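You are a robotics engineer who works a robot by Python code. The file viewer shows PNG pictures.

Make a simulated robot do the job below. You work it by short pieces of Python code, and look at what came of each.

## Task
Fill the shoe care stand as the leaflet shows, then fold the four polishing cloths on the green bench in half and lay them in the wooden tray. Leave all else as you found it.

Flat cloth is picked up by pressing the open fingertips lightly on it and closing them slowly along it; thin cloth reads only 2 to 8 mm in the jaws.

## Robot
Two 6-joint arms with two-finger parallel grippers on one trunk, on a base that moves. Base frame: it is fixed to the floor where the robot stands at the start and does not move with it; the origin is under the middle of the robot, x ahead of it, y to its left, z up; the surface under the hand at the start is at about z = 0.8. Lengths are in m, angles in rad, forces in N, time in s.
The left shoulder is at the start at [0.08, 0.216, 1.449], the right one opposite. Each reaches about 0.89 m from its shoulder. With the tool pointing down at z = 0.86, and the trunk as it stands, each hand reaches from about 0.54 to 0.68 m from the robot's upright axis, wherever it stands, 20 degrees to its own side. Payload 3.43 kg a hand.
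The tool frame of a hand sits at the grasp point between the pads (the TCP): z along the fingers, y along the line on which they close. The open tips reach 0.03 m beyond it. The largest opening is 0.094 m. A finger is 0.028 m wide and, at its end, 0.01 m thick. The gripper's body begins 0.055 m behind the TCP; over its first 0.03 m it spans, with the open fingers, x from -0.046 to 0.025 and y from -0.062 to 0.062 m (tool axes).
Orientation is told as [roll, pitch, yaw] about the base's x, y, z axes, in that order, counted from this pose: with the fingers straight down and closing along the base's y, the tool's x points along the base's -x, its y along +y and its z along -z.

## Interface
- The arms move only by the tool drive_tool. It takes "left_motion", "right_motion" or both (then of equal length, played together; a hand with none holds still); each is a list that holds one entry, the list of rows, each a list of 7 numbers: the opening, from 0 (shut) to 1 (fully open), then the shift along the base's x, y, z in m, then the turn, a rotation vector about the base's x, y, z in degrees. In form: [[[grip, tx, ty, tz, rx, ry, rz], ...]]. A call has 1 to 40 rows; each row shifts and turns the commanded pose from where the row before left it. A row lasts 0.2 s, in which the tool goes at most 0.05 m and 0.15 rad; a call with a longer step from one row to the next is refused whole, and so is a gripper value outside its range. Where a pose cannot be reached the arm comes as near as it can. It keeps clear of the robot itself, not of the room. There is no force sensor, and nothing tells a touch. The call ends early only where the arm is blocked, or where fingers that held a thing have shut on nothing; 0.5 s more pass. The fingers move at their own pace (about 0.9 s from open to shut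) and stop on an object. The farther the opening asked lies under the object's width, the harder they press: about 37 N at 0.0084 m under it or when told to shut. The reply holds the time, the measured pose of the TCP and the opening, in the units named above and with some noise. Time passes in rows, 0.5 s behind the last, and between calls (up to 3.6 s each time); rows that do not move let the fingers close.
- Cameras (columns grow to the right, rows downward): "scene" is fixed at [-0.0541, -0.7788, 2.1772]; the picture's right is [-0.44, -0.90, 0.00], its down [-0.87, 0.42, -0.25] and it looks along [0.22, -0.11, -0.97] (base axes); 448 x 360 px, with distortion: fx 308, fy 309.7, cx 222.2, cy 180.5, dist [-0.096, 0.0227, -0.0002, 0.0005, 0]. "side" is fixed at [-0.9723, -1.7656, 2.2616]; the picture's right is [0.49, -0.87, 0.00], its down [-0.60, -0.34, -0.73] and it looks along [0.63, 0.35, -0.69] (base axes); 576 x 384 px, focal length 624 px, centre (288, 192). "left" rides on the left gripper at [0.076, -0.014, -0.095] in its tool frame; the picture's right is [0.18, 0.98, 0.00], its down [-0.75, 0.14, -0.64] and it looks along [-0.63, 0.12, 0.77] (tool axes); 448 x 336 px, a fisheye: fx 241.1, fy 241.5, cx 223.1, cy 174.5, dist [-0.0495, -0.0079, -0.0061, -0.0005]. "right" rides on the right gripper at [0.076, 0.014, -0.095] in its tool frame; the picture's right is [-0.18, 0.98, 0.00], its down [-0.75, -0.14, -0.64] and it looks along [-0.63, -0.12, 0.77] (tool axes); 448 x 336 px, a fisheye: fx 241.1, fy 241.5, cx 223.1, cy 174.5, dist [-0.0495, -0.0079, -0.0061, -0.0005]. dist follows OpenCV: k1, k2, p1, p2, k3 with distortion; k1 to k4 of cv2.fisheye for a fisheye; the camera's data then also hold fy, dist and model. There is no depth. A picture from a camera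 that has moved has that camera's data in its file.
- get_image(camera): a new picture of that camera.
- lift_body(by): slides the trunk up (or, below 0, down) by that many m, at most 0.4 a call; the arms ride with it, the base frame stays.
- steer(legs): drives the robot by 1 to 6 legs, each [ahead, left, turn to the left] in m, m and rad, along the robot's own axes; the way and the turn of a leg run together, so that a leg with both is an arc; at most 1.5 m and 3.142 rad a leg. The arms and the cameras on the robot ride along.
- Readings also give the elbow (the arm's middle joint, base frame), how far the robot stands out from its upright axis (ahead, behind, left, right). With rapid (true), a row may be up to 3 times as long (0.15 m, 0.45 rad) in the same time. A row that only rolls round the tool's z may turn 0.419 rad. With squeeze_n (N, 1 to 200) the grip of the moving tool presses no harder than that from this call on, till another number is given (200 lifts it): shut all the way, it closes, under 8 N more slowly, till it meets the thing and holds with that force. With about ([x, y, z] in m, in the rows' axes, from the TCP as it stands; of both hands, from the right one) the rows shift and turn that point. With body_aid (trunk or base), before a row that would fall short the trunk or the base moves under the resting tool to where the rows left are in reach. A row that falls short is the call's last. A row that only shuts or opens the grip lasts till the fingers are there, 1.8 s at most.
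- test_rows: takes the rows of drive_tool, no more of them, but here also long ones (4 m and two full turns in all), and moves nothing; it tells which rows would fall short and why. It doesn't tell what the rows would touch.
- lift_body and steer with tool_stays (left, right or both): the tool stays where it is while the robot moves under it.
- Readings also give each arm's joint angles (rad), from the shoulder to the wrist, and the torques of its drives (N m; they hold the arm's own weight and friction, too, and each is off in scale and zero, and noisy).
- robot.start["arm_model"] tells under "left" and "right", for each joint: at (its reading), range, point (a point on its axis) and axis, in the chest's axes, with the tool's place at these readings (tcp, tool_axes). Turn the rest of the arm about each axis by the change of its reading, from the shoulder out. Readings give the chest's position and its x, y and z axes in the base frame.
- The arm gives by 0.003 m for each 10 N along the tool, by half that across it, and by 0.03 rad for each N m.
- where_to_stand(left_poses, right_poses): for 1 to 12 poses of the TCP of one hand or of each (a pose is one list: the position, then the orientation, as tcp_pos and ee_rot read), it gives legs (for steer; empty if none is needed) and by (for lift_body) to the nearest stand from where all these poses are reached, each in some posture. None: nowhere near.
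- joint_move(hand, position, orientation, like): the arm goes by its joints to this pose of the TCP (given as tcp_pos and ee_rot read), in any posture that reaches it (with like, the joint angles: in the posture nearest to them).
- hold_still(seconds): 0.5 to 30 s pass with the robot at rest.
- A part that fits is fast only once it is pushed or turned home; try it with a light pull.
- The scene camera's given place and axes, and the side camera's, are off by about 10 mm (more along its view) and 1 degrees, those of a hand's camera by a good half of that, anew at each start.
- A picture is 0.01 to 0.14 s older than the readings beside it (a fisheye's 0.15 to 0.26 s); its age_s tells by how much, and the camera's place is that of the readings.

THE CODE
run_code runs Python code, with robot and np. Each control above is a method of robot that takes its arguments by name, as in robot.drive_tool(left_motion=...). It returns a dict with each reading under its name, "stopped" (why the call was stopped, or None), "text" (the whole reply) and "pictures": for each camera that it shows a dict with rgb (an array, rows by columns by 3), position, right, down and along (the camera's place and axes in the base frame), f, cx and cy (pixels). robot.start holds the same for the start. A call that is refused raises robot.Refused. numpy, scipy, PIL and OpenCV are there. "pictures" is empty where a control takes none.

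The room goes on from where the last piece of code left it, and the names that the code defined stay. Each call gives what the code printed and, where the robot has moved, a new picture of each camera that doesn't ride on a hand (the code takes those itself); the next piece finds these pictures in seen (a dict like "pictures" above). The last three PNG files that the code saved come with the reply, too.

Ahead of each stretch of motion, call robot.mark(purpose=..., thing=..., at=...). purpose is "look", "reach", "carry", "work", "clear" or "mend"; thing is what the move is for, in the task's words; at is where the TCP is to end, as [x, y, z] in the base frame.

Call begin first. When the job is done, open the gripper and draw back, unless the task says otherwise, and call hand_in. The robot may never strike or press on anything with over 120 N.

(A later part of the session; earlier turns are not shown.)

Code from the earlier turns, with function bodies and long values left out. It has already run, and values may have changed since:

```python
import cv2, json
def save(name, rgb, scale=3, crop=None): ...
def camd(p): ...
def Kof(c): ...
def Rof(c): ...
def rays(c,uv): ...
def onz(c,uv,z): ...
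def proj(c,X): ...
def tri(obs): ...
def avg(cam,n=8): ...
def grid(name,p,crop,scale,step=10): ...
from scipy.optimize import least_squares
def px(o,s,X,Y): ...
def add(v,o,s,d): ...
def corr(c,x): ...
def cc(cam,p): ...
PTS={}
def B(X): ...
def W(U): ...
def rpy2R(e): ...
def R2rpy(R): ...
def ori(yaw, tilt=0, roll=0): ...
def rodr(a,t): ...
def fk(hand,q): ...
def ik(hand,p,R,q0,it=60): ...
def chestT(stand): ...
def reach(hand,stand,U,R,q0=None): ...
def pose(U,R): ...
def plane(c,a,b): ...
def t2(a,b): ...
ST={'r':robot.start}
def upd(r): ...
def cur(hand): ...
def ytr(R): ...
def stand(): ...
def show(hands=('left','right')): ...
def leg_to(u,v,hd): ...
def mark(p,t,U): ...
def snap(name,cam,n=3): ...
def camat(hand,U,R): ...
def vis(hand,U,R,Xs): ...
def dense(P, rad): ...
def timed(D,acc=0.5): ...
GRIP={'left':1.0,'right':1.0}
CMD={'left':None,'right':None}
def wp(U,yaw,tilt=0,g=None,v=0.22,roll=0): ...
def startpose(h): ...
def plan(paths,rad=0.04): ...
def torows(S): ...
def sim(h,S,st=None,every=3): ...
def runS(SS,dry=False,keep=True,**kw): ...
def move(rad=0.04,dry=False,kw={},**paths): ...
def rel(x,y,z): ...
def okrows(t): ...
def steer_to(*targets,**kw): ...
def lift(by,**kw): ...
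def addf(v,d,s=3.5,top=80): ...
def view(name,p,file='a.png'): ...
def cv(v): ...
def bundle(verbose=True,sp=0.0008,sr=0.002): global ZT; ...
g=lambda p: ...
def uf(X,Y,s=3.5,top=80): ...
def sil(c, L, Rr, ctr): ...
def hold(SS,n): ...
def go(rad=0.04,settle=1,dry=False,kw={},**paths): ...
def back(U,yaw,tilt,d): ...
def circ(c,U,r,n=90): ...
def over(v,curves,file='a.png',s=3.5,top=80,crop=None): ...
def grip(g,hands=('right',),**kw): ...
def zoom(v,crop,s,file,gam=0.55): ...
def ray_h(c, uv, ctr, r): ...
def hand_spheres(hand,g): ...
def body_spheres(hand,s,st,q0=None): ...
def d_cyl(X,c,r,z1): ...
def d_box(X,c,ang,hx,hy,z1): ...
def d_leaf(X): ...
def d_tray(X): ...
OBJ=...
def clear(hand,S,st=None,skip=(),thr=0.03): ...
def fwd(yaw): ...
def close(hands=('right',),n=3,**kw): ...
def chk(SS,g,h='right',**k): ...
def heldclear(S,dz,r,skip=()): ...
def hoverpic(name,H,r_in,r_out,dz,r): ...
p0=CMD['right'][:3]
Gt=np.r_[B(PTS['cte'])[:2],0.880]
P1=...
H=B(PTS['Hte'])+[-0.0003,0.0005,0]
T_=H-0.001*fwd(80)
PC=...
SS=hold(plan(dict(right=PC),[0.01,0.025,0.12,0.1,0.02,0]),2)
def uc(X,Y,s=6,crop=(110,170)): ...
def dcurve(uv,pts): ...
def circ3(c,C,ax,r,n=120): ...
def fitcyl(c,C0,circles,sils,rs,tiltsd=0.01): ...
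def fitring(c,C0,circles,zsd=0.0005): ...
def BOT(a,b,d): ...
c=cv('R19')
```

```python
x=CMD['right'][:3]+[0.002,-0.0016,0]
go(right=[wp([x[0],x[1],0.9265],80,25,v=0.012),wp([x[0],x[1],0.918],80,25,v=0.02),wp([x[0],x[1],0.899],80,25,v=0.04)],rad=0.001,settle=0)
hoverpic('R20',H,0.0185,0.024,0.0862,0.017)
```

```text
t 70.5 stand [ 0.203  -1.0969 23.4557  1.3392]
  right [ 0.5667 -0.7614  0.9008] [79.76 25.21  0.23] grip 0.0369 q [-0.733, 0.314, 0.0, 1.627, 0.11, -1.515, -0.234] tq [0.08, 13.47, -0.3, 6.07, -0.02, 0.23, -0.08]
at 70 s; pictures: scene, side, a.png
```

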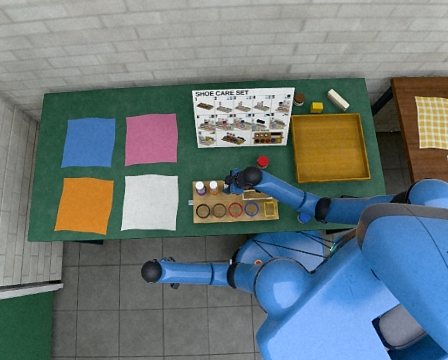

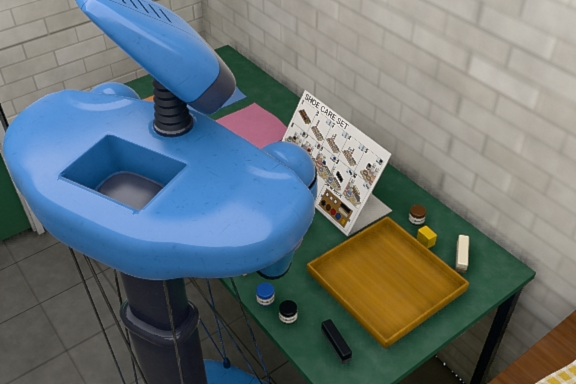

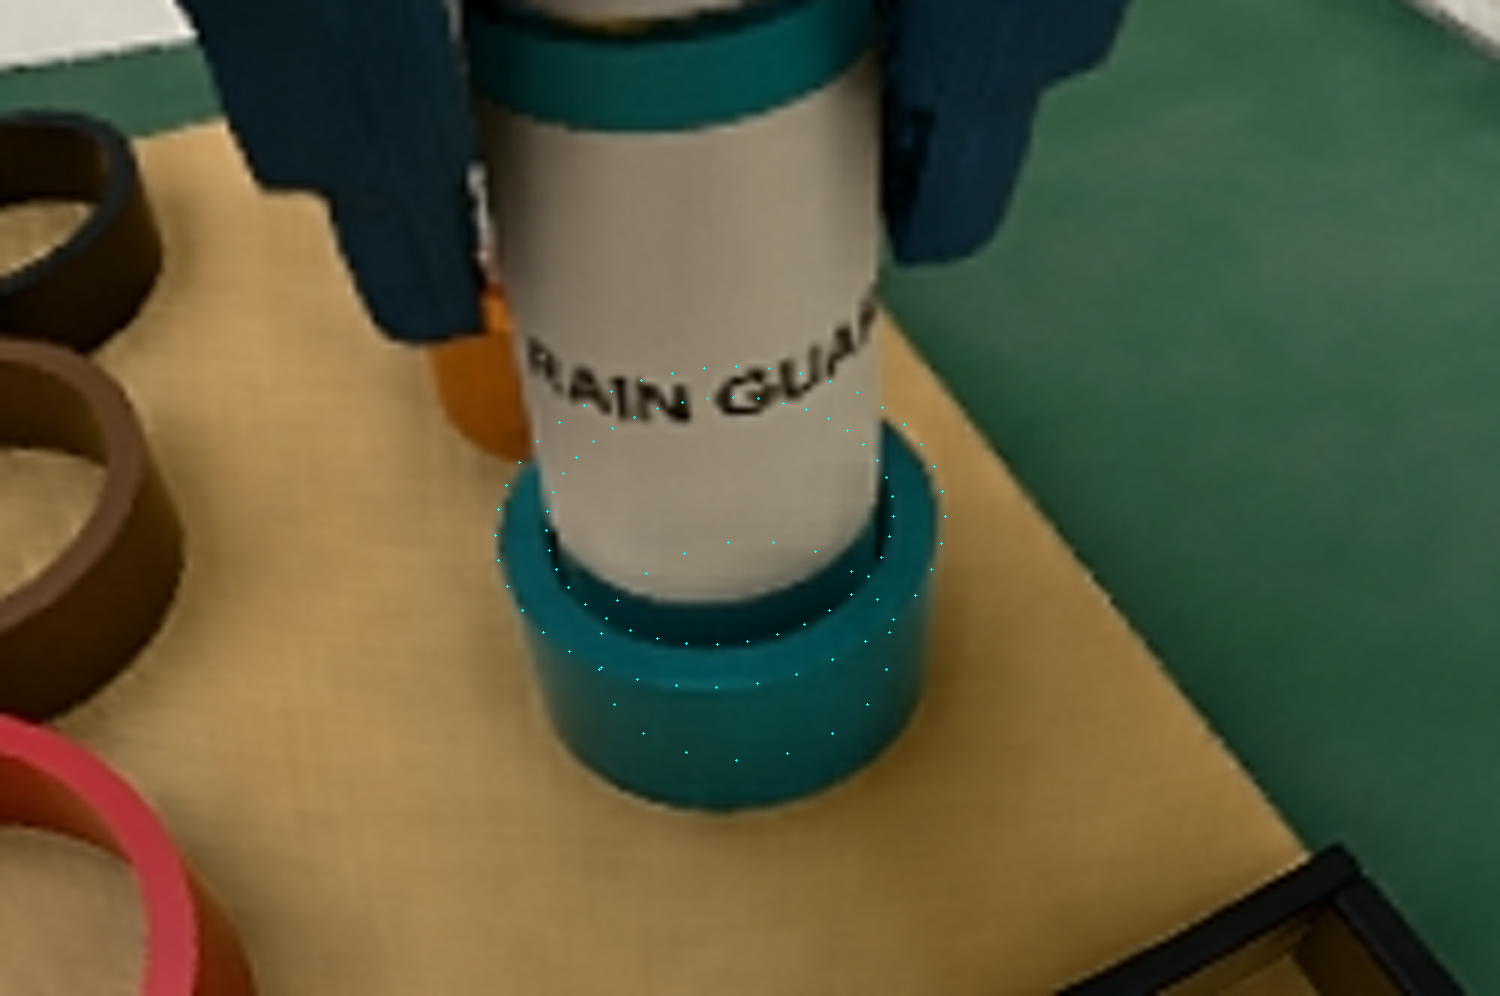

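```python
mark('clear','teal bottle',CMD['right'][:3])
grip(0.62)
OBJ['te']=('c',B(PTS['Hte']),.0175,.923)
p0=CMD['right'][:3]
Jk=B(PTS['jblack']); Gk=np.r_[Jk[:2],0.856]-0.004*fwd(88); print(Jk)
P1=[wp(p0-0.07*fwd(80)+[0,0,0.02],80,24,0.62,0.15),wp([0.50,-1.05,0.915],85,15,0.85),wp([Gk[0],Gk[1]-0.005,0.908],88,12,0.85,0.16),wp(Gk,88,12,0.85,0.07)]
SS=hold(plan(dict(right=P1),[0.04,0.1,0.025,0]),1)
clear('right',SS['right'],thr=0.04)
runS(SS,dry=True)
```

```text
t 71.2 stand [ 0.2033 -1.0968 23.4499  1.3391]
  right [ 0.5669 -0.7623  0.8982] [79.76 25.21  0.23] grip 0.058 q [-0.731, 0.311, 0.0, 1.625, 0.11, -1.51, -0.236] tq [0.49, 14.59, -0.17, 7.1, 0.1, 0.42, -0.1]
[ 0.4372 -1.1781  0.8471]
rows 17 ik err 0.0262 joint margin 0.00 {'bench': (0.024, 16, 'finger'), 'or': (0.024, 0, 'finger'), 'te': (0.009, 0, 'finger'), 'jk': (0.015, 15, 'finger'), 'jb': (0.033, 10, 'finger'), 'Hte': (0.029, 0, 'finger')}
17 rows right hand would fall short: row 11, 12 (row 11: joint 3 at its end (1 is at the shoulder); short by 0.018 m and 0.0 rad; another posture of the arm reaches the last pose; with body_aid the robot looks for a place from which the rows are in reach)
  0 [ 0.568 -0.762  0.899] [80.  25.   0.   0.6] q [-0.73  0.31  0.    1.62  0.11 -1.51 -0.24] e0.000 elb [ 0.42 -1.13  1.01] wr [ 0.55 -0.85  1.08]
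  3 [ 0.554 -0.836  0.917] [80.3 23.6  0.   0.6] q [-0.69  0.15  0.    1.91  0.12 -1.67 -0.27] e0.000 elb [ 0.4  -1.18  0.99] wr [ 0.54 -0.92  1.1 ]
  6 [ 0.523 -0.961  0.917] [83.  18.7  0.   0.8] q [-0.59 -0.12  0.    2.25  0.14 -1.83 -0.39] e0.000 elb [ 0.36 -1.27  0.98] wr [ 0.51 -1.03  1.11]
  9 [ 0.487 -1.074  0.913] [85.5 14.6  0.   0.8] q [-0.44 -0.42  0.    2.49  0.16 -1.86 -0.58] e0.000 elb [ 0.29 -1.35  0.99] wr [ 0.48 -1.13  1.11]
  11 [ 0.461 -1.135  0.911] [86.9 13.1  0.   0.8] q [-0.29 -0.63  0.    2.57  0.17 -1.8  -0.76] e0.009 elb [ 0.22 -1.38  1.02] wr [ 0.46 -1.18  1.1 ]
  12 [ 0.448 -1.164  0.909] [87.5 12.5  0.   0.8] q [-0.17 -0.73  0.    2.57  0.18 -1.76 -0.9 ] e0.026 elb [ 0.18 -1.38  1.04] wr [ 0.45 -1.21  1.09]
  13 [ 0.438 -1.183  0.897] [87.9 12.1  0.   0.8] q [-0.05 -0.8   0.    2.57  0.19 -1.7  -1.05] e0.019 elb [ 0.15 -1.37  1.06] wr [ 0.44 -1.23  1.09]
  15 [ 0.437 -1.183  0.867] [88.  12.   0.   0.8] q [-0.06 -0.81  0.    2.51  0.18 -1.6  -1.05] e0.000 elb [ 0.15 -1.37  1.06] wr [ 0.44 -1.23  1.07]
  17 [ 0.437 -1.182  0.856] [88.  12.   0.   0.8] q [-0.07 -0.81  0.    2.48  0.18 -1.56 -1.05] e0.000 elb [ 0.15 -1.37  1.06] wr [ 0.44 -1.22  1.06]
at 71 s; pictures: scene, side
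```

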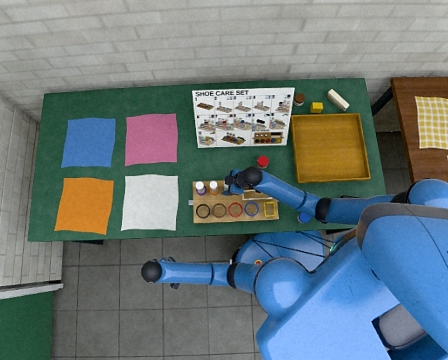

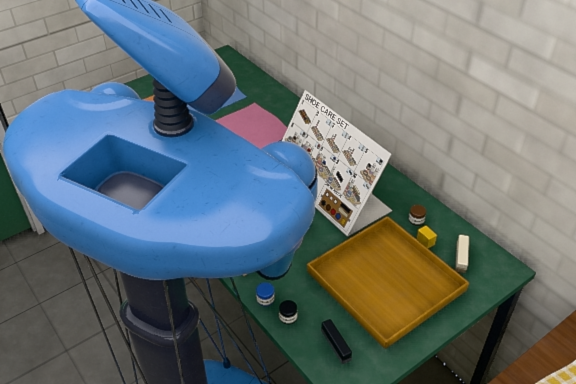

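```python
SB=(0.09,-1.05); s=stand(); d=np.array([SB[0]-s[0],SB[1]-s[1],0])
top=np.r_[Gk[:2],0.905]
P1=[wp(p0-0.07*fwd(80)+[0,0,0.02],80,24,0.62,0.15),wp([0.555,-1.05,0.912],85,15,0.85),wp(top-d,88,12,0.85)]
SS=hold(plan(dict(right=P1),[0.04,0.1,0]),0)
clear('right',SS['right'],thr=0.04)
mark('reach','black jar',Gk)
if runS(SS):
    steer_to((SB[0],SB[1],None)); show()
    go(right=[wp(Gk,88,12,0.85,0.07)],settle=1)
    snap('R21','right'); c=cv('R21')
    over('R21',[circ(c,np.r_[Jk[:2],0.847],0.025,50),circ(c,np.r_[Jk[:2],0.80],0.025,50),circ(c,np.r_[B(PTS['jblue'])[:2],0.847],0.025,50)])
```

```text
rows 13 ik err 0.0114 joint margin 0.00 {'tray': (0.039, 13, 'finger'), 'or': (0.024, 0, 'finger'), 'te': (0.009, 0, 'finger'), 'Hte': (0.029, 0, 'finger')}
NOT RUN right hand would fall short: row 13 (row 13: the arm would meet the robot's body; short by 0.014 m and 0.0 rad; no clear posture reaches the last pose from here; it does with the base -0.071 m ahead and -0.071 to the left; it does with the tool turned by [-0.244, -0.087, -0.035] rad about the base axes; with body_aid the robot looks for a place from which the rows are in reach)
at 71 s; pictures: scene, side
```

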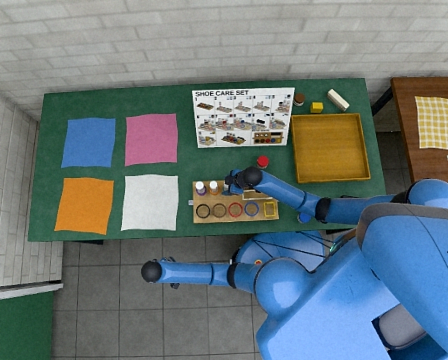

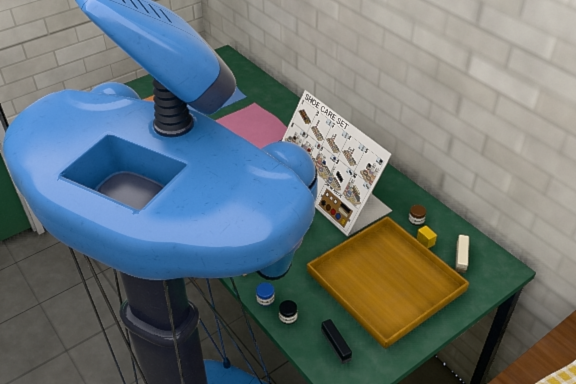

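```python
def tpose(hand,st,poses,via=None):
    s=stand(); d=np.array([st[0]-s[0],st[1]-s[1],st[3]-s[3]])
    S=[np.r_[startpose(hand),GRIP[hand]]]+([np.r_[v,GRIP[hand]] for v in via] if via else [])+[np.r_[np.array(p[:3])-d,p[3:5],0,0.8] for p in poses]
    return robot.test_rows(**{hand+'_motion':[torows(np.array(S))]})['text'][:170]
Jb=B(PTS['jblue']);Hk=B(PTS['Hk'])
for st in [(0.06,-1.05,23.45,1.339),(0.03,-1.06,23.45,1.339)]:
    for nm,ps in [('jk',[(*Jk[:2],.915,55,15),(*Jk[:2],.856,55,15)]),('jb',[(*Jb[:2],.925,55,15),(*Jb[:2],.856,55,15)]),('Hk',[(*Hk[:2],.91,85,15),(*Hk[:2],.87,85,15)]),
                  ('bb',[(.486,-1.329,.92,78,0),(.486,-1.329,.845,78,0)]),('bb-',[(.486,-1.329,.92,-102,0),(.486,-1.329,.845,-102,0)])]:
        print(st,nm,[reach('right',st,np.array(p[:3]),ori(*p[3:]))[0].round(2).tolist() for p in ps],tpose('right',st,ps,via=[[0.62,-0.95,0.92,60,15,0]]))
```

```text
(0.06, -1.05, 23.45, 1.339) jk [[0.44, -0.4, 0.0, 2.48, 0.23, -1.92, -0.89], [0.44, -0.46, 0.0, 2.32, 0.22, -1.71, -0.94]] right hand would fall short: row 2, 3 (row 2: the arm would meet the robot's body; short by 0.009 m and 0.0 rad; no clear posture reaches the last pose from here; it does
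(0.06, -1.05, 23.45, 1.339) jb [[-0.04, -0.38, 0.0, 2.5, 0.13, -1.89, -0.46], [-0.04, -0.45, 0.0, 2.31, 0.13, -1.64, -0.49]] every row is in reach
(0.06, -1.05, 23.45, 1.339) Hk [[-0.72, 0.67, 0.0, 1.1, 0.09, -1.53, -0.35], [-0.72, 0.67, 0.0, 0.98, 0.09, -1.41, -0.36]] every row is in reach
(0.06, -1.05, 23.45, 1.339) bb [[0.81, -0.08, 0.0, 2.26, -0.0, -2.01, -1.76], [0.81, -0.16, 0.0, 2.08, -0.0, -1.92, -1.76]] right hand would fall short: row 2, 3 (row 2: joint 5 at its end (1 is at the shoulder); short by 0.272 m and 0.262 rad; another posture of the arm reaches the last pose;
(0.06, -1.05, 23.45, 1.339) bb- [[0.81, -0.08, 0.0, 2.26, -0.0, -2.01, 1.38], [0.81, -0.16, 0.0, 2.08, -0.0, -1.92, 1.38]] right hand would fall short: row 2, 3 (row 2: joint 5 at its end (1 is at the shoulder); short by 0.157 m and 1.047 rad; another posture of the arm reaches the last pose;
(0.03, -1.06, 23.45, 1.339) jk [[0.39, -0.31, 0.0, 2.41, 0.23, -1.94, -0.84], [0.39, -0.37, 0.0, 2.26, 0.21, -1.74, -0.89]] every row is in reach
(0.03, -1.06, 23.45, 1.339) jb [[-0.02, -0.28, 0.0, 2.43, 0.14, -1.92, -0.47], [-0.02, -0.35, 0.0, 2.25, 0.13, -1.67, -0.5]] every row is in reach
(0.03, -1.06, 23.45, 1.339) Hk [[-0.68, 0.76, 0.0, 0.95, 0.1, -1.46, -0.4], [-0.68, 0.77, 0.0, 0.8, 0.1, -1.33, -0.41]] every row is in reach
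(0.03, -1.06, 23.45, 1.339) bb [[0.74, -0.01, 0.0, 2.19, -0.0, -2.01, -1.7], [0.74, -0.09, 0.0, 2.02, -0.0, -1.92, -1.7]] right hand would fall short: row 2, 3 (row 2: joint 5 at its end (1 is at the shoulder); short by 0.267 m and 0.262 rad; another posture of the arm reaches the last pose;
(0.03, -1.06, 23.45, 1.339) bb- [[0.74, -0.01, 0.0, 2.19, -0.0, -2.01, 1.45], [0.74, -0.09, 0.0, 2.02, -0.0, -1.92, 1.45]] right hand would fall short: row 2, 3 (row 2: joint 5 at its end (1 is at the shoulder); short by 0.161 m and 1.1 rad; another posture of the arm reaches the last pose; w
at 71 s; pictures: scene, side
```

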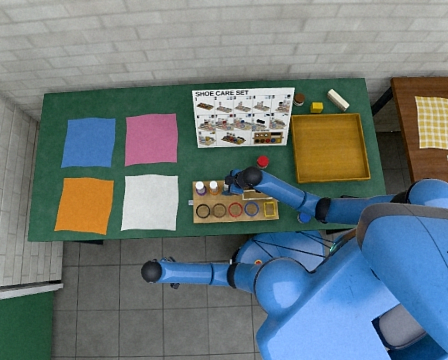

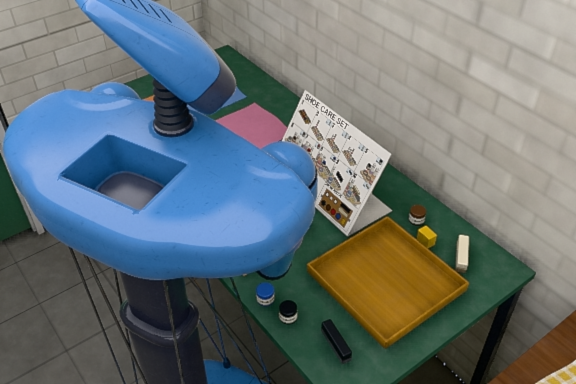

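```python
SB=(0.03,-1.05); s=stand(); d=np.array([SB[0]-s[0],SB[1]-s[1],0])
Gk=np.r_[Jk[:2],0.856]-0.005*fwd(55)
top=np.r_[Gk[:2],0.90]
P1=[wp(p0-0.07*fwd(80)+[0,0,0.02],80,24,0.62,0.15),wp([0.59,-1.05,0.908],65,18,0.85),wp(top-d,55,15,0.85)]
SS=hold(plan(dict(right=P1),[0.04,0.1,0]),0)
clear('right',SS['right'],thr=0.04)
mark('reach','black jar',Gk)
if runS(SS):
    steer_to((SB[0],SB[1],None)); show()
    go(right=[wp(Gk,55,15,0.85,0.07)],settle=1)
    snap('R21','right'); c=cv('R21')
    over('R21',[circ(c,np.r_[Jk[:2],0.847],0.025,50),circ(c,np.r_[Jk[:2],0.80],0.025,50),circ(c,np.r_[B(PTS['jblue'])[:2],0.847],0.025,50)])
```

```text
rows 13 ik err 0.0000 joint margin 0.11 {'tray': (0.034, 13, 'finger'), 'or': (0.024, 0, 'finger'), 'te': (0.009, 0, 'finger'), 'Hte': (0.029, 0, 'finger')}
t 76.6 stand [ 0.0304 -1.0497 23.364   1.3391]
  left [ 0.0567 -0.4277  0.8677] [39.65 -0.23  0.11] grip 0.0941 q [1.065, 0.14, 0.0, 1.826, -0.003, -1.965, -0.78] tq [-0.83, 9.08, 0.62, 7.76, 0.01, -0.05, 0.02]
  right [ 0.4336 -1.1825  0.9   ] [54.95 15.18  0.11] grip 0.0811 q [0.457, -0.337, 0.0, 2.386, 0.237, -1.897, -0.916] tq [0.33, 1.99, -0.23, 6.48, 0.16, 0.16, -0.09]
NOT RUN right hand would fall short: row 2, 3, 4 (row 2: the arm would meet the robot's body; short by 0.003 m and 0.0 rad; the last pose is in reach with the trunk moved by -0.05 m; with body_aid the robot looks for a place from which the rows are in reach)
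t 76.6 stand [ 0.0304 -1.0497 23.364   1.3391]
  right [ 0.4336 -1.1825  0.9   ] [54.95 15.18  0.11] grip 0.0811 q [0.457, -0.337, 0.0, 2.386, 0.237, -1.897, -0.916] tq [0.33, 1.99, -0.23, 6.48, 0.16, 0.16, -0.09]
at 77 s; pictures: scene, side, a.png
```

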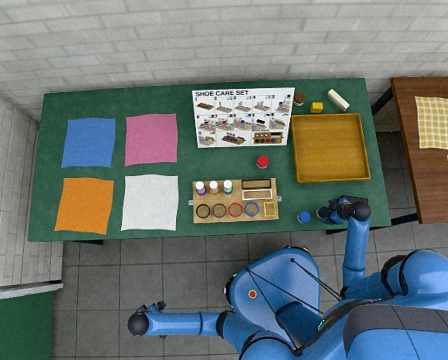

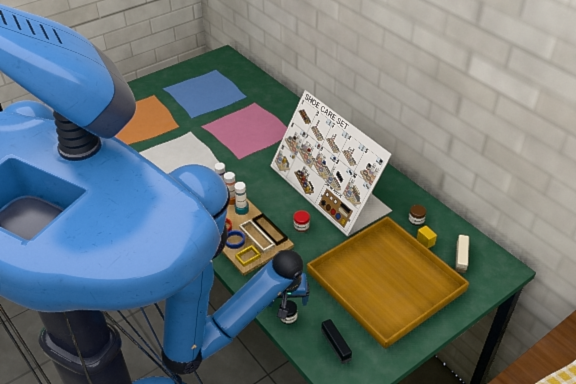

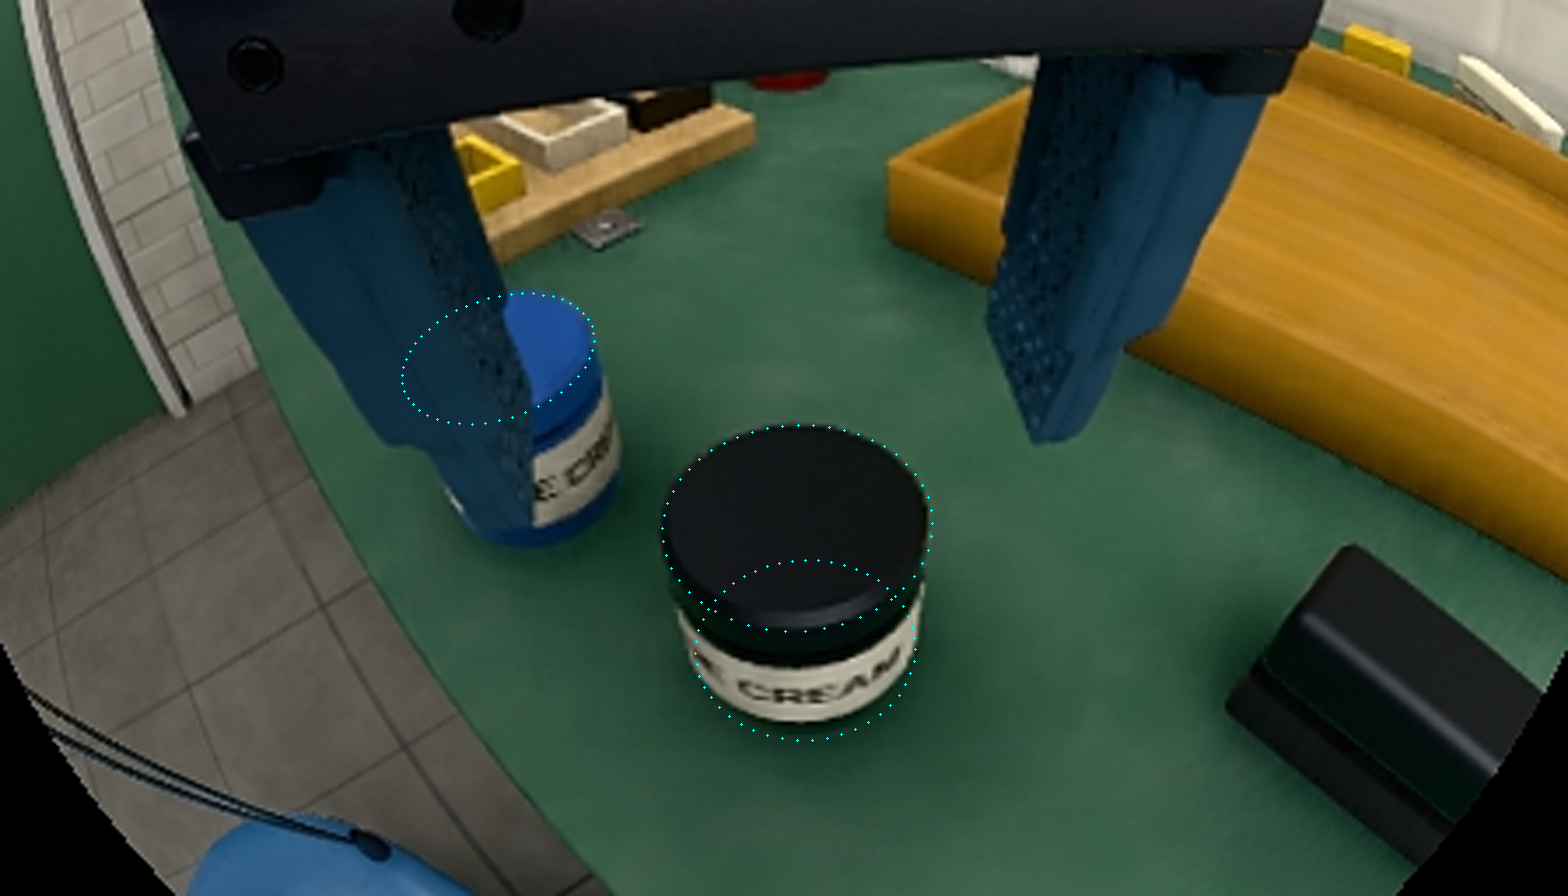

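```python
for yaw,tilt in [(62,13),(68,14),(72,13),(60,10)]:
    Gk=np.r_[Jk[:2],0.856]-0.019*np.tan(np.radians(tilt))*fwd(yaw)
    SS=hold(plan(dict(right=[wp(Gk+[0,0,0.025],yaw,tilt,0.85,0.07),wp(Gk,yaw,tilt,0.85,0.07)]),0.01),1)
    t=robot.test_rows(right_motion=[torows(SS['right'])]); print(yaw,tilt,t['text'][:120],reach('right',stand(),Gk+[0,0,0.055],ori(yaw,tilt))[0].round(2))
    if okrows(t): break
runS(SS); show(['right'])
snap('R22','right'); c=cv('R22')
over('R22',[circ(c,np.r_[Jk[:2],0.847],0.025,50),circ(c,np.r_[Jk[:2],0.80],0.025,50),circ(c,np.r_[B(PTS['jblue'])[:2],0.847],0.025,50)])
```

```text
62 13 every row is in reach [ 0.44 -0.29  0.    2.39  0.22 -1.99 -1.01]
t 78.2 stand [ 0.0305 -1.05   23.3583  1.3391]
  right [ 0.4355 -1.1815  0.8561] [62.06 12.78  0.  ] grip 0.0811 q [0.431, -0.342, 0.0, 2.251, 0.204, -1.803, -1.049] tq [0.13, 1.98, -0.25, 6.73, 0.07, 0.17, -0.04]
at 78 s; pictures: scene, side, a.png
```

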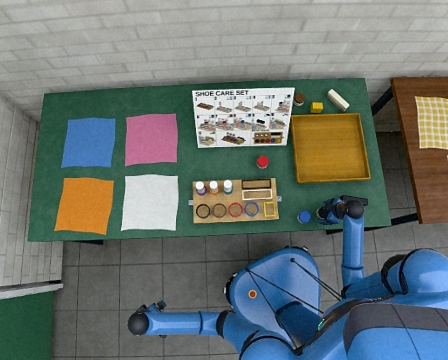

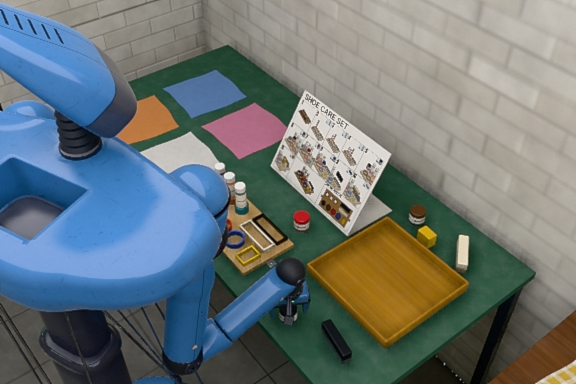

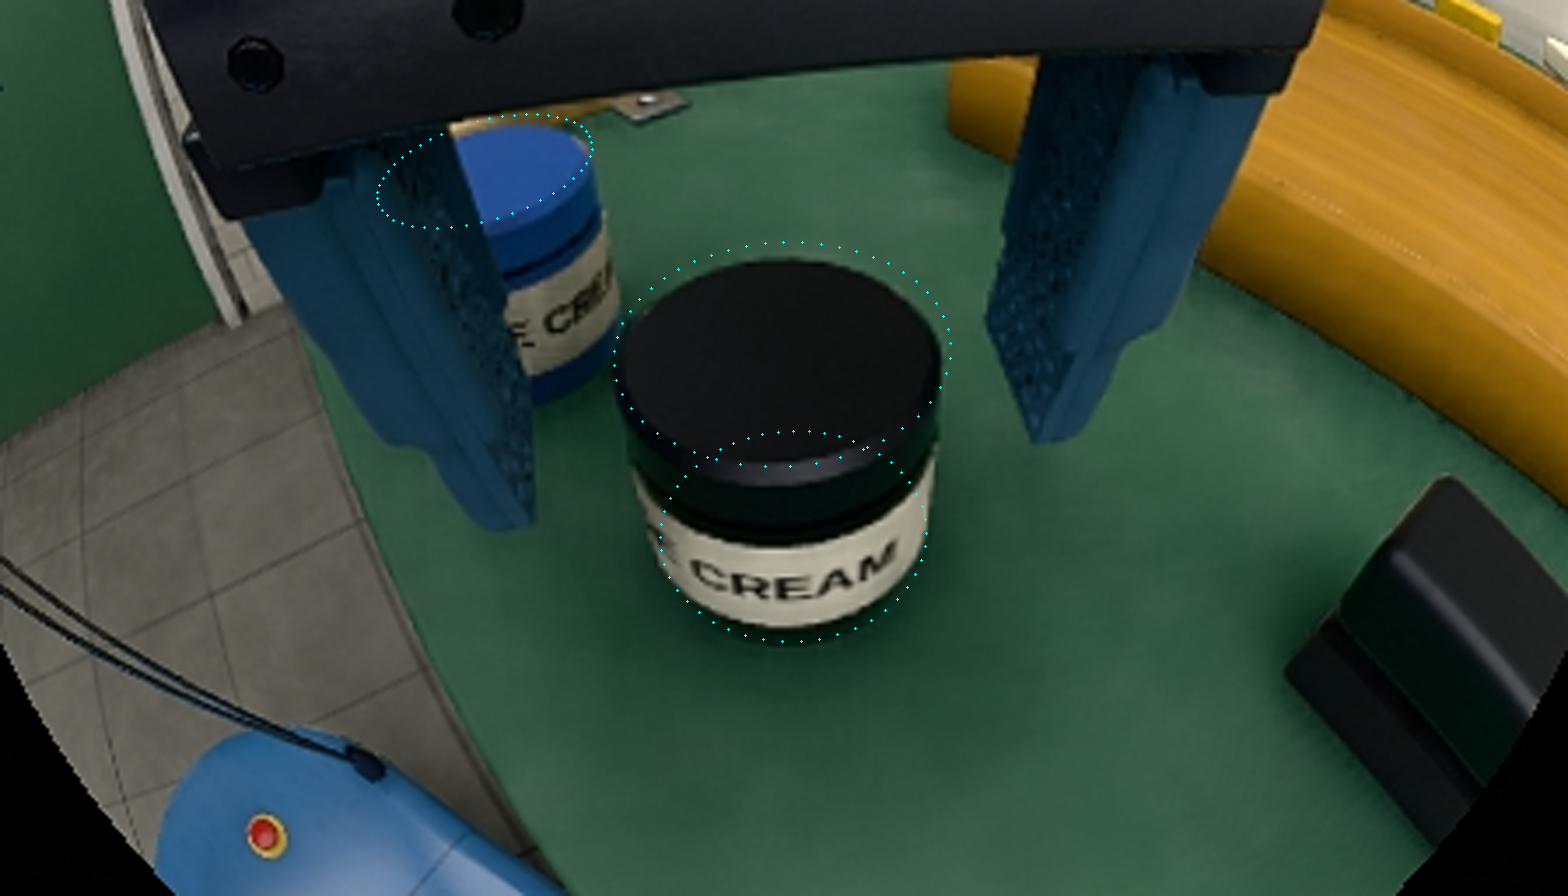

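```python
close(n=4)
snap('R23','right'); c=cv('R23')
over('R23',[circ(c,np.r_[Jk[:2],0.847],0.025,50),circ(c,np.r_[Jk[:2],0.80],0.025,50)],s=6,crop=(110,110,360,290))
zoom('R23',(110,110,360,290),6,'b.png',0.55)
```

```text
t 79.5 stand [ 0.0306 -1.0499 23.3583  1.3391]
  right [ 0.4353 -1.1821  0.8557] [62.06 12.72  0.  ] grip 0.0489 q [0.433, -0.344, 0.0, 2.251, 0.204, -1.803, -1.051] tq [0.3, 2.21, -0.26, 6.39, 0.19, 0.16, -0.1]
at 80 s; pictures: scene, side, a.png, b.png
```

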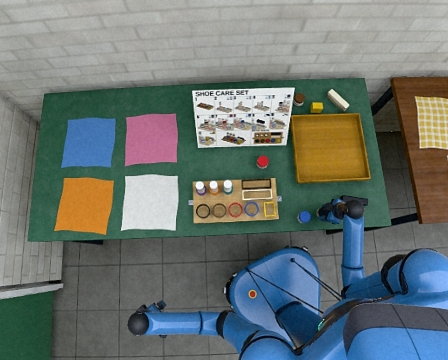

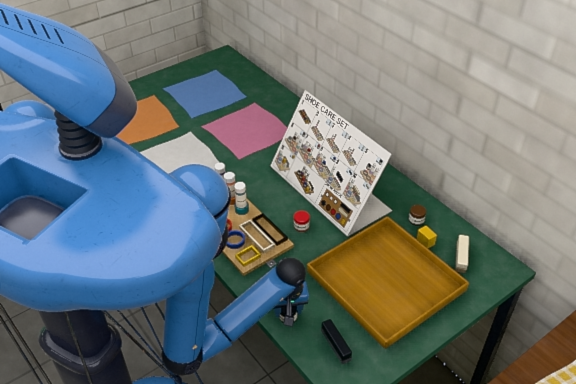

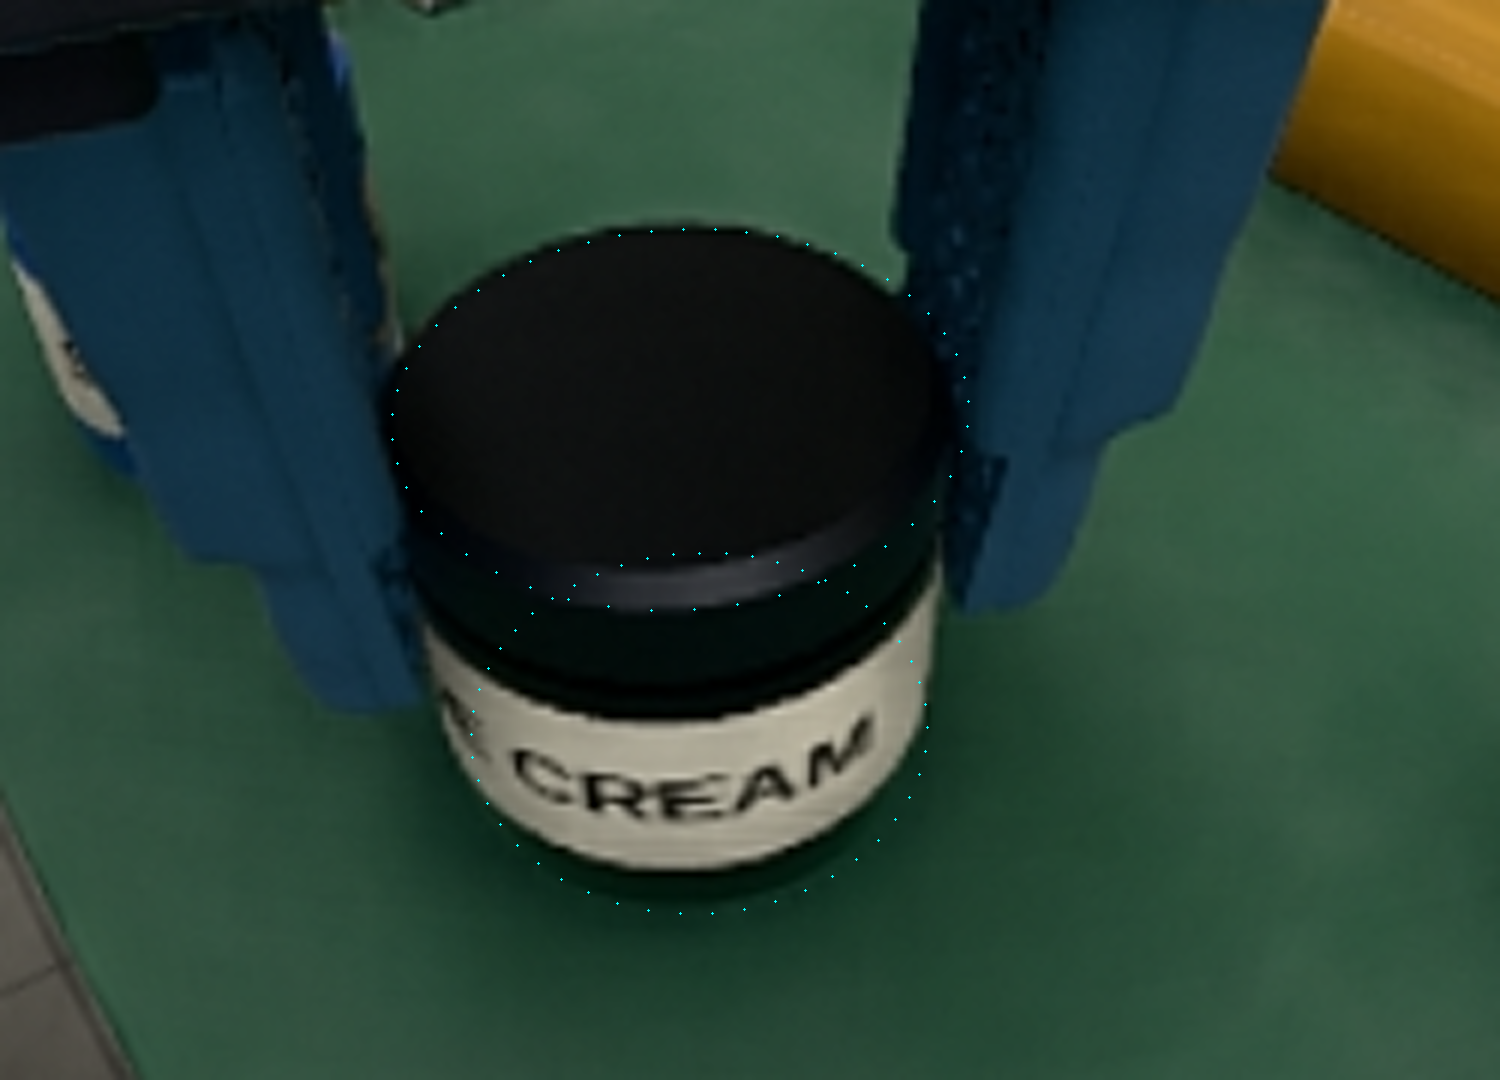

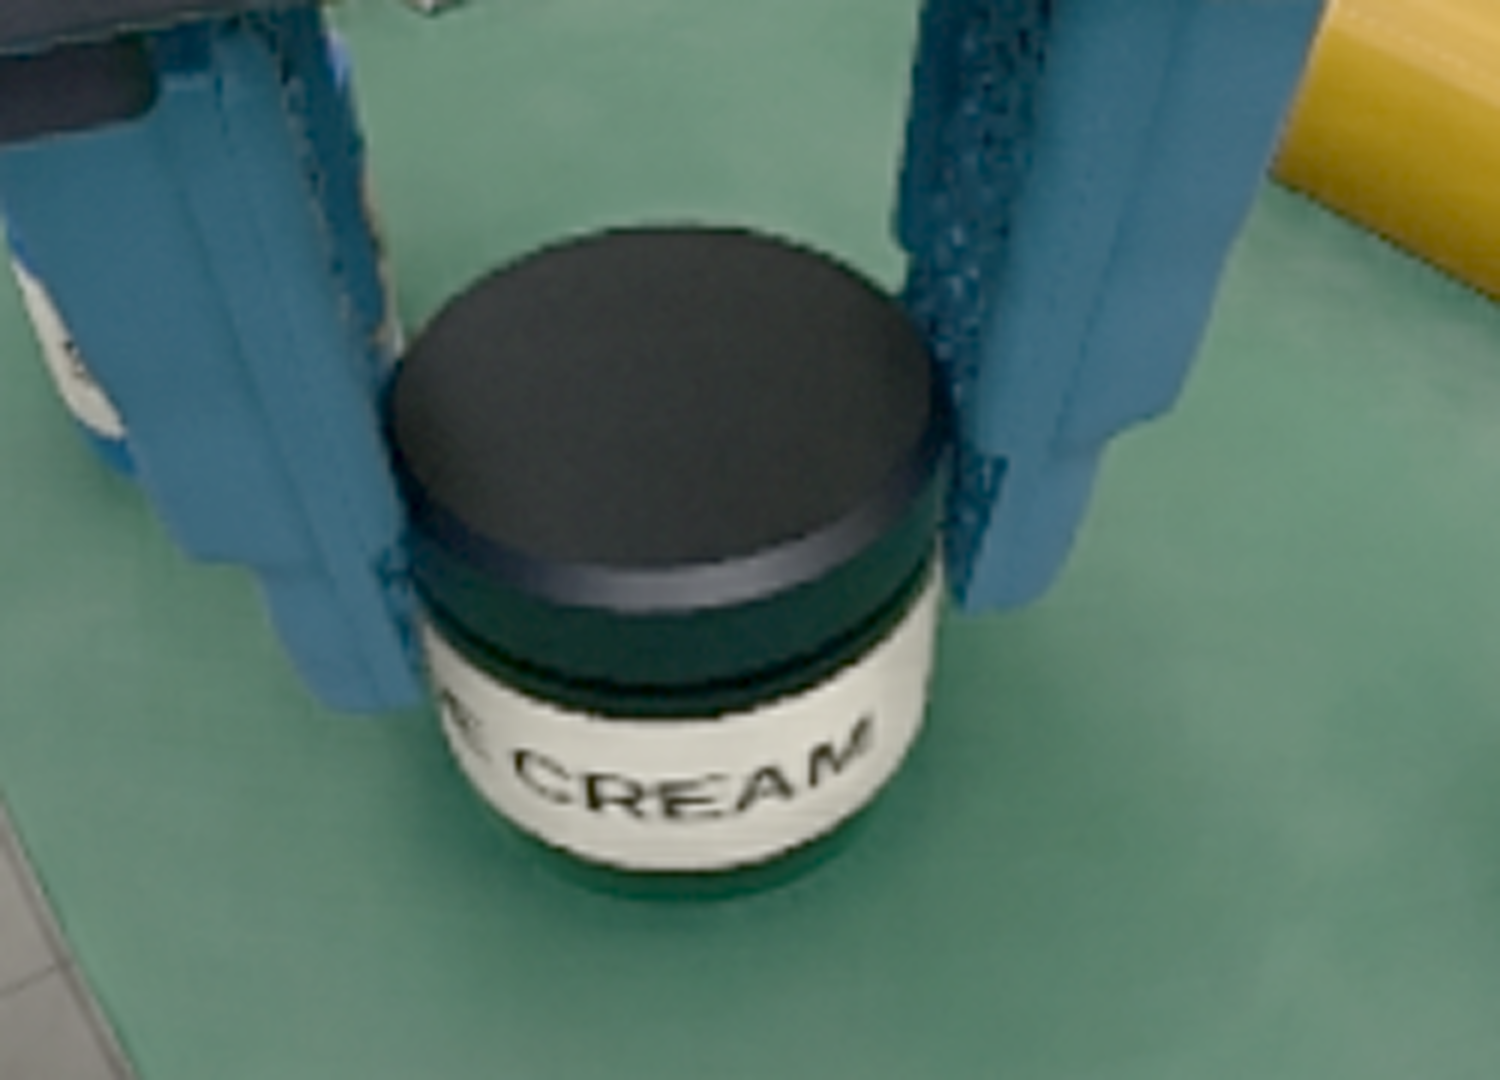

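```python
def subedge(p,uv,rng=2.5):
    # move points to the strongest nearby edge along the curve's normal
    im=cv2.GaussianBlur(p['rgb'].astype(np.float32),(0,0),0.6); d=np.gradient(uv,axis=0); n=np.c_[-d[:,1],d[:,0]]; n/=np.linalg.norm(n,axis=1,keepdims=True)
    t=np.arange(-rng,rng+.01,.1); out=[]
    for a,b in zip(uv,n):
        q=(a+t[:,None]*b).astype(np.float32); v=cv2.remap(im,q[:,0][None],q[:,1][None],cv2.INTER_CUBIC)[0]
        g_=np.linalg.norm(v[6:]-v[:-6],axis=1); out.append(a+t[g_.argmax()+3]*b)
    return np.array(out)
c=cv('R22'); o=B(c['position'])
top=[uf(790,258),uf(780,462),uf(625,375),uf(932,355)]; l1=[uf(780,547),uf(660,505),uf(900,500)]; l0=[uf(790,626),uf(690,590),uf(890,582)]; si=[uf(637,480),uf(652,535),uf(934,465),uf(928,520)]
def f(x):
    out=[dcurve(circ(c,[x[0],x[1],.8+h],r,120),np.array(pp)) for h,r,pp in [(x[2],x[3],top),(x[4],x[6],l1),(x[5],x[6],l0),(0,x[6]-.002,[uf(795,642)])]]
    for d in B(rays(c,si)):
        n=np.cross(d,[0,0,1]);n/=np.linalg.norm(n); out.append([(abs((np.r_[x[:2],.82]-o)@n)-x[6])/.15*241])
    return np.concatenate(out)
s=least_squares(f,[Jk[0],Jk[1],.046,.023,.028,.008,.0245],x_scale=.001); JM=s.x; print(JM,s.fun.round(1))
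def JAR(top,l1,l0): return [(h,r,p) for h,r,p in [(JM[2],JM[3],top),(JM[4],JM[6],l1),(JM[5],JM[6],l0)] if len(p)]
u2=lambda X,Y: uc(X,Y,6,(110,110))
xj,e=fitcyl(cv('R23'),np.r_[Jk[:2],.8],JAR([u2(680,225),u2(660,566),u2(398,420),u2(930,390)],[u2(680,719),u2(500,678),u2(860,650)],[u2(680,870),u2(520,818),u2(860,792)]),[u2(425,635),u2(445,720),u2(940,590),u2(930,690)],JM[6],0.02)
p,R=cur('right'); print(xj,e,'offset',xj[:3]-p)
def toolvec(d,yaw): return np.array([d@fwd(yaw),d@fwd(yaw+90),d[2]])
def fromtool(o,yaw): return o[0]*fwd(yaw)+o[1]*fwd(yaw+90)+[0,0,o[2]]
off=toolvec(xj[:3]-p,62); print(off)
Hk=B(PTS['Hk']); T_=np.r_[Hk[:2],0.833+0.006]-fromtool(off,87); print(T_)
p0=CMD['right'][:3]
PC=[wp(p0+[0,0,0.015],62,13,v=0.05),wp(p0+[0.01,0,0.048],62,13,v=0.09),wp([0.505,-1.11,0.908],62,13,v=.15),wp([0.475,-0.92,0.912],80,13,v=.18),wp([T_[0],T_[1],0.912],87,13,v=.18),wp(T_,87,13,v=0.05)]
SS=hold(plan(dict(right=PC),[0.005,0.02,0.05,0.08,0.015,0]),2)
chk(SS,0.52,skip=('jk',),thr=0.03); heldclear(SS['right'],0.055,0.025,('jk',)); print(robot.test_rows(right_motion=[torows(SS['right'])])['text'])
```

```text
[ 0.4351 -1.18    0.0477  0.0223  0.0323  0.0103  0.0244] [-0.2 -0.2  0.2  0.1  0.3  0.1 -0.6  0.9 -0.6 -0.7 -0.  -0.  -0.1  0.1  0.6]
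[ 0.4343 -1.1805  0.804   0.0052  0.022 ] 0.5527626217165624 offset [-0.001   0.0016 -0.0517]
[ 0.0009  0.0016 -0.0517]
[ 0.4725 -0.6465  0.8907]
rows 23 ik err 0.0000 joint margin 0.04 {'bench': (0.024, 0, 'finger'), 'Hk': (0.026, 23, 'finger')}
held {'jb': (0.026, 6), 'Hk': (0.003, 21), 'Hbr': (0.014, 21), 'Hr': (0.024, 14), 'Hb': (0.024, 12)}
every row is in reach
at 80 s; pictures: scene, side
```

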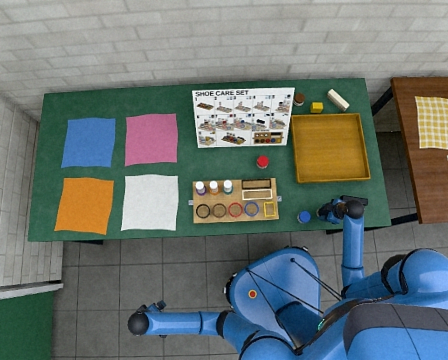

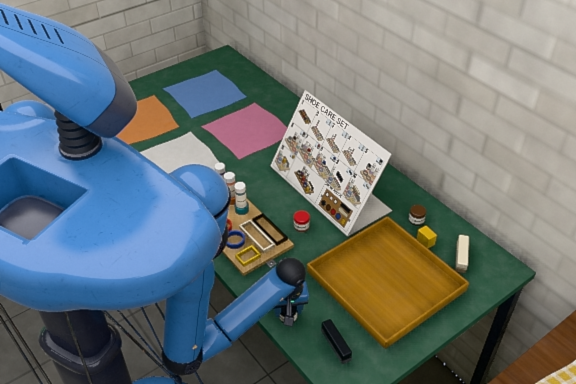

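```python
c=cv('R23'); o=B(c['position'])
top=[u2(680,225),u2(660,566),u2(398,420),u2(930,390)]; l1=[u2(680,719),u2(500,678),u2(860,650)]; l0=[u2(680,870),u2(520,818),u2(860,792)]; si=[u2(425,635),u2(445,720),u2(940,590),u2(930,690)]
def f(x):
    out=[dcurve(circ(c,[x[0],x[1],.8+h],r,120),np.array(pp)) for h,r,pp in [(x[2],x[3],top),(x[4],x[6],l1),(x[5],x[6],l0),(0,x[6]-.002,[u2(685,900)])]]
    for d in B(rays(c,si)):
        n=np.cross(d,[0,0,1]);n/=np.linalg.norm(n); out.append([(abs((np.r_[x[:2],.82]-o)@n)-x[6])/.15*241])
    return np.concatenate(out)
s=least_squares(f,[Jk[0],Jk[1],.046,.023,.028,.008,.0245],x_scale=.001); JM=s.x; print(JM,s.fun.round(1))
off=toolvec(np.r_[JM[:2],0.8]-CMD['right'][:3],62); print(off)
T_=np.r_[Hk[:2],0.833+0.007]-fromtool(off,87); print(T_)
PC=[wp(p0+[0,0,0.015],62,13,v=0.05),wp(p0+[0.01,0,0.048],62,13,v=0.09),wp([0.505,-1.11,0.908],62,13,v=.15),wp([0.475,-0.92,0.912],80,13,v=.18),wp([T_[0],T_[1],0.912],87,13,v=.18),wp(T_,87,13,v=0.05)]
SS=hold(plan(dict(right=PC),[0.005,0.02,0.05,0.08,0.015,0]),3)
mark('carry','black jar',T_-[0,0,0.025])
runS(SS); show(['right'])
def jarpic(name,H,off,yaw):
    snap(name,'right'); c=cv(name); p,R=cur('right'); C=p+fromtool(off,yaw)
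    over(name,[circ(c,H,0.0265,40),circ(c,H,0.0315,40),circ(c,C+[0,0,JM[5]],JM[6],24),circ(c,C+[0,0,JM[2]],JM[3],24)],s=6,crop=(110,140,360,320))
    print('jar',C,'ring',H)
jarpic('R24',np.r_[Hk[:2],0.833],off,87)
```

```text
[ 0.4362 -1.1774  0.0493  0.0227  0.0344  0.0106  0.0254] [-0.4 -0.3  0.3  0.1  0.6  0.1 -0.9  0.9 -0.2 -1.1 -0.  -0.5  0.   0.3  0.8]
[ 0.0046  0.0013 -0.056 ]
[ 0.472  -0.6501  0.896 ]
t 84.4 stand [ 0.0307 -1.0495 23.3583  1.3391]
  right [ 0.4715 -0.6501  0.8951] [86.75 13.18  0.  ] grip 0.0489 q [-0.668, 0.733, 0.0, 0.956, 0.098, -1.48, -0.436] tq [0.61, 20.78, -0.2, 7.37, 0.08, 0.18, -0.12]
jar [ 0.4705 -0.6455  0.8391] ring [ 0.4709 -0.6455  0.833 ]
at 84 s; pictures: scene, side, a.png
```

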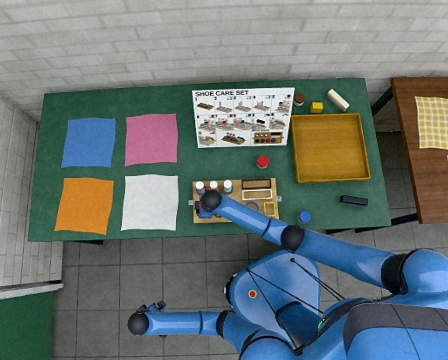

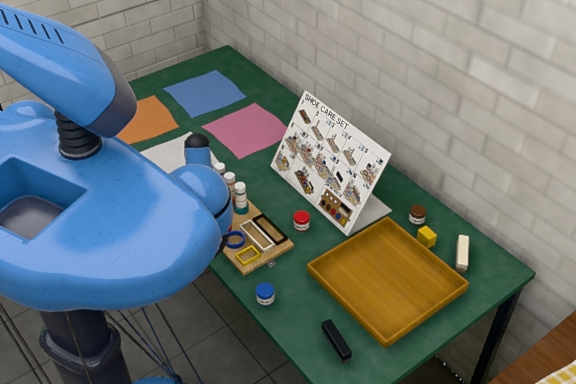

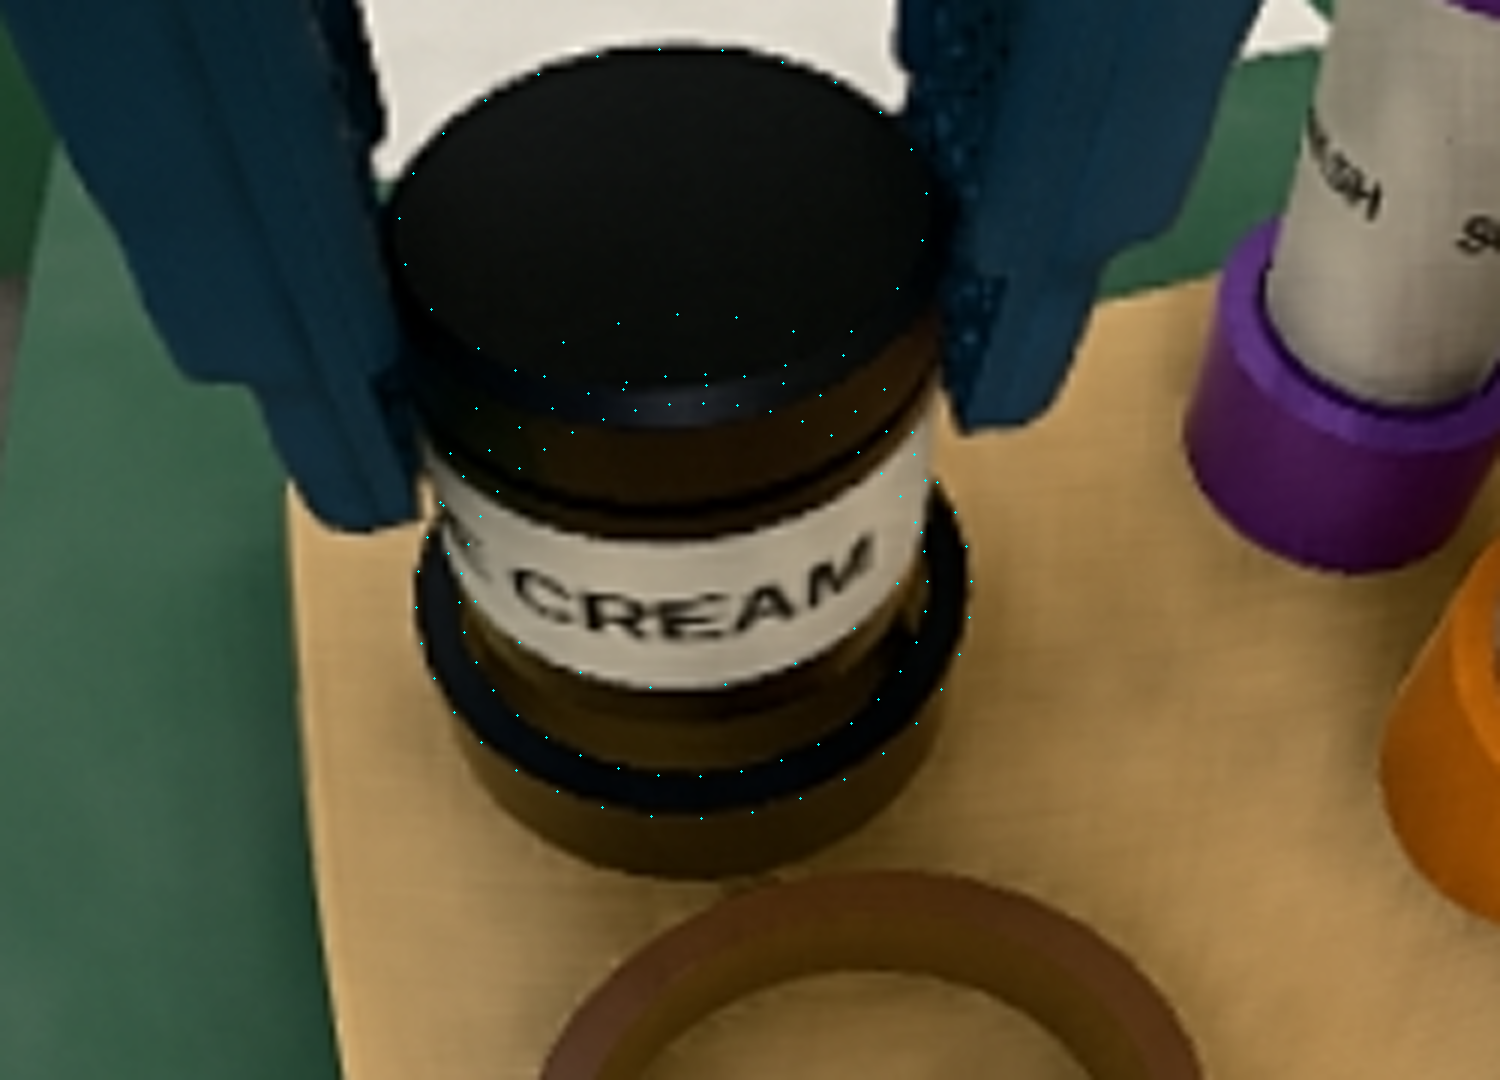

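```python
x=CMD['right'][:3]+[0.0,0.0002,0]
go(right=[wp([x[0],x[1],0.885],87,13,v=0.025),wp([x[0],x[1],0.8692],87,13,v=0.035)],rad=0.003,settle=0)
jarpic('R25',np.r_[Hk[:2],0.833],off,87)
```

```text
t 85.6 stand [ 0.0305 -1.05   23.3583  1.3393]
  right [ 0.4724 -0.6497  0.8719] [86.75 13.18  0.  ] grip 0.0489 q [-0.668, 0.74, 0.0, 0.867, 0.099, -1.4, -0.445] tq [0.48, 17.7, -0.28, 4.86, -0.12, 0.23, -0.14]
jar [ 0.4713 -0.6451  0.8159] ring [ 0.4709 -0.6455  0.833 ]
at 86 s; pictures: scene, side, a.png
```

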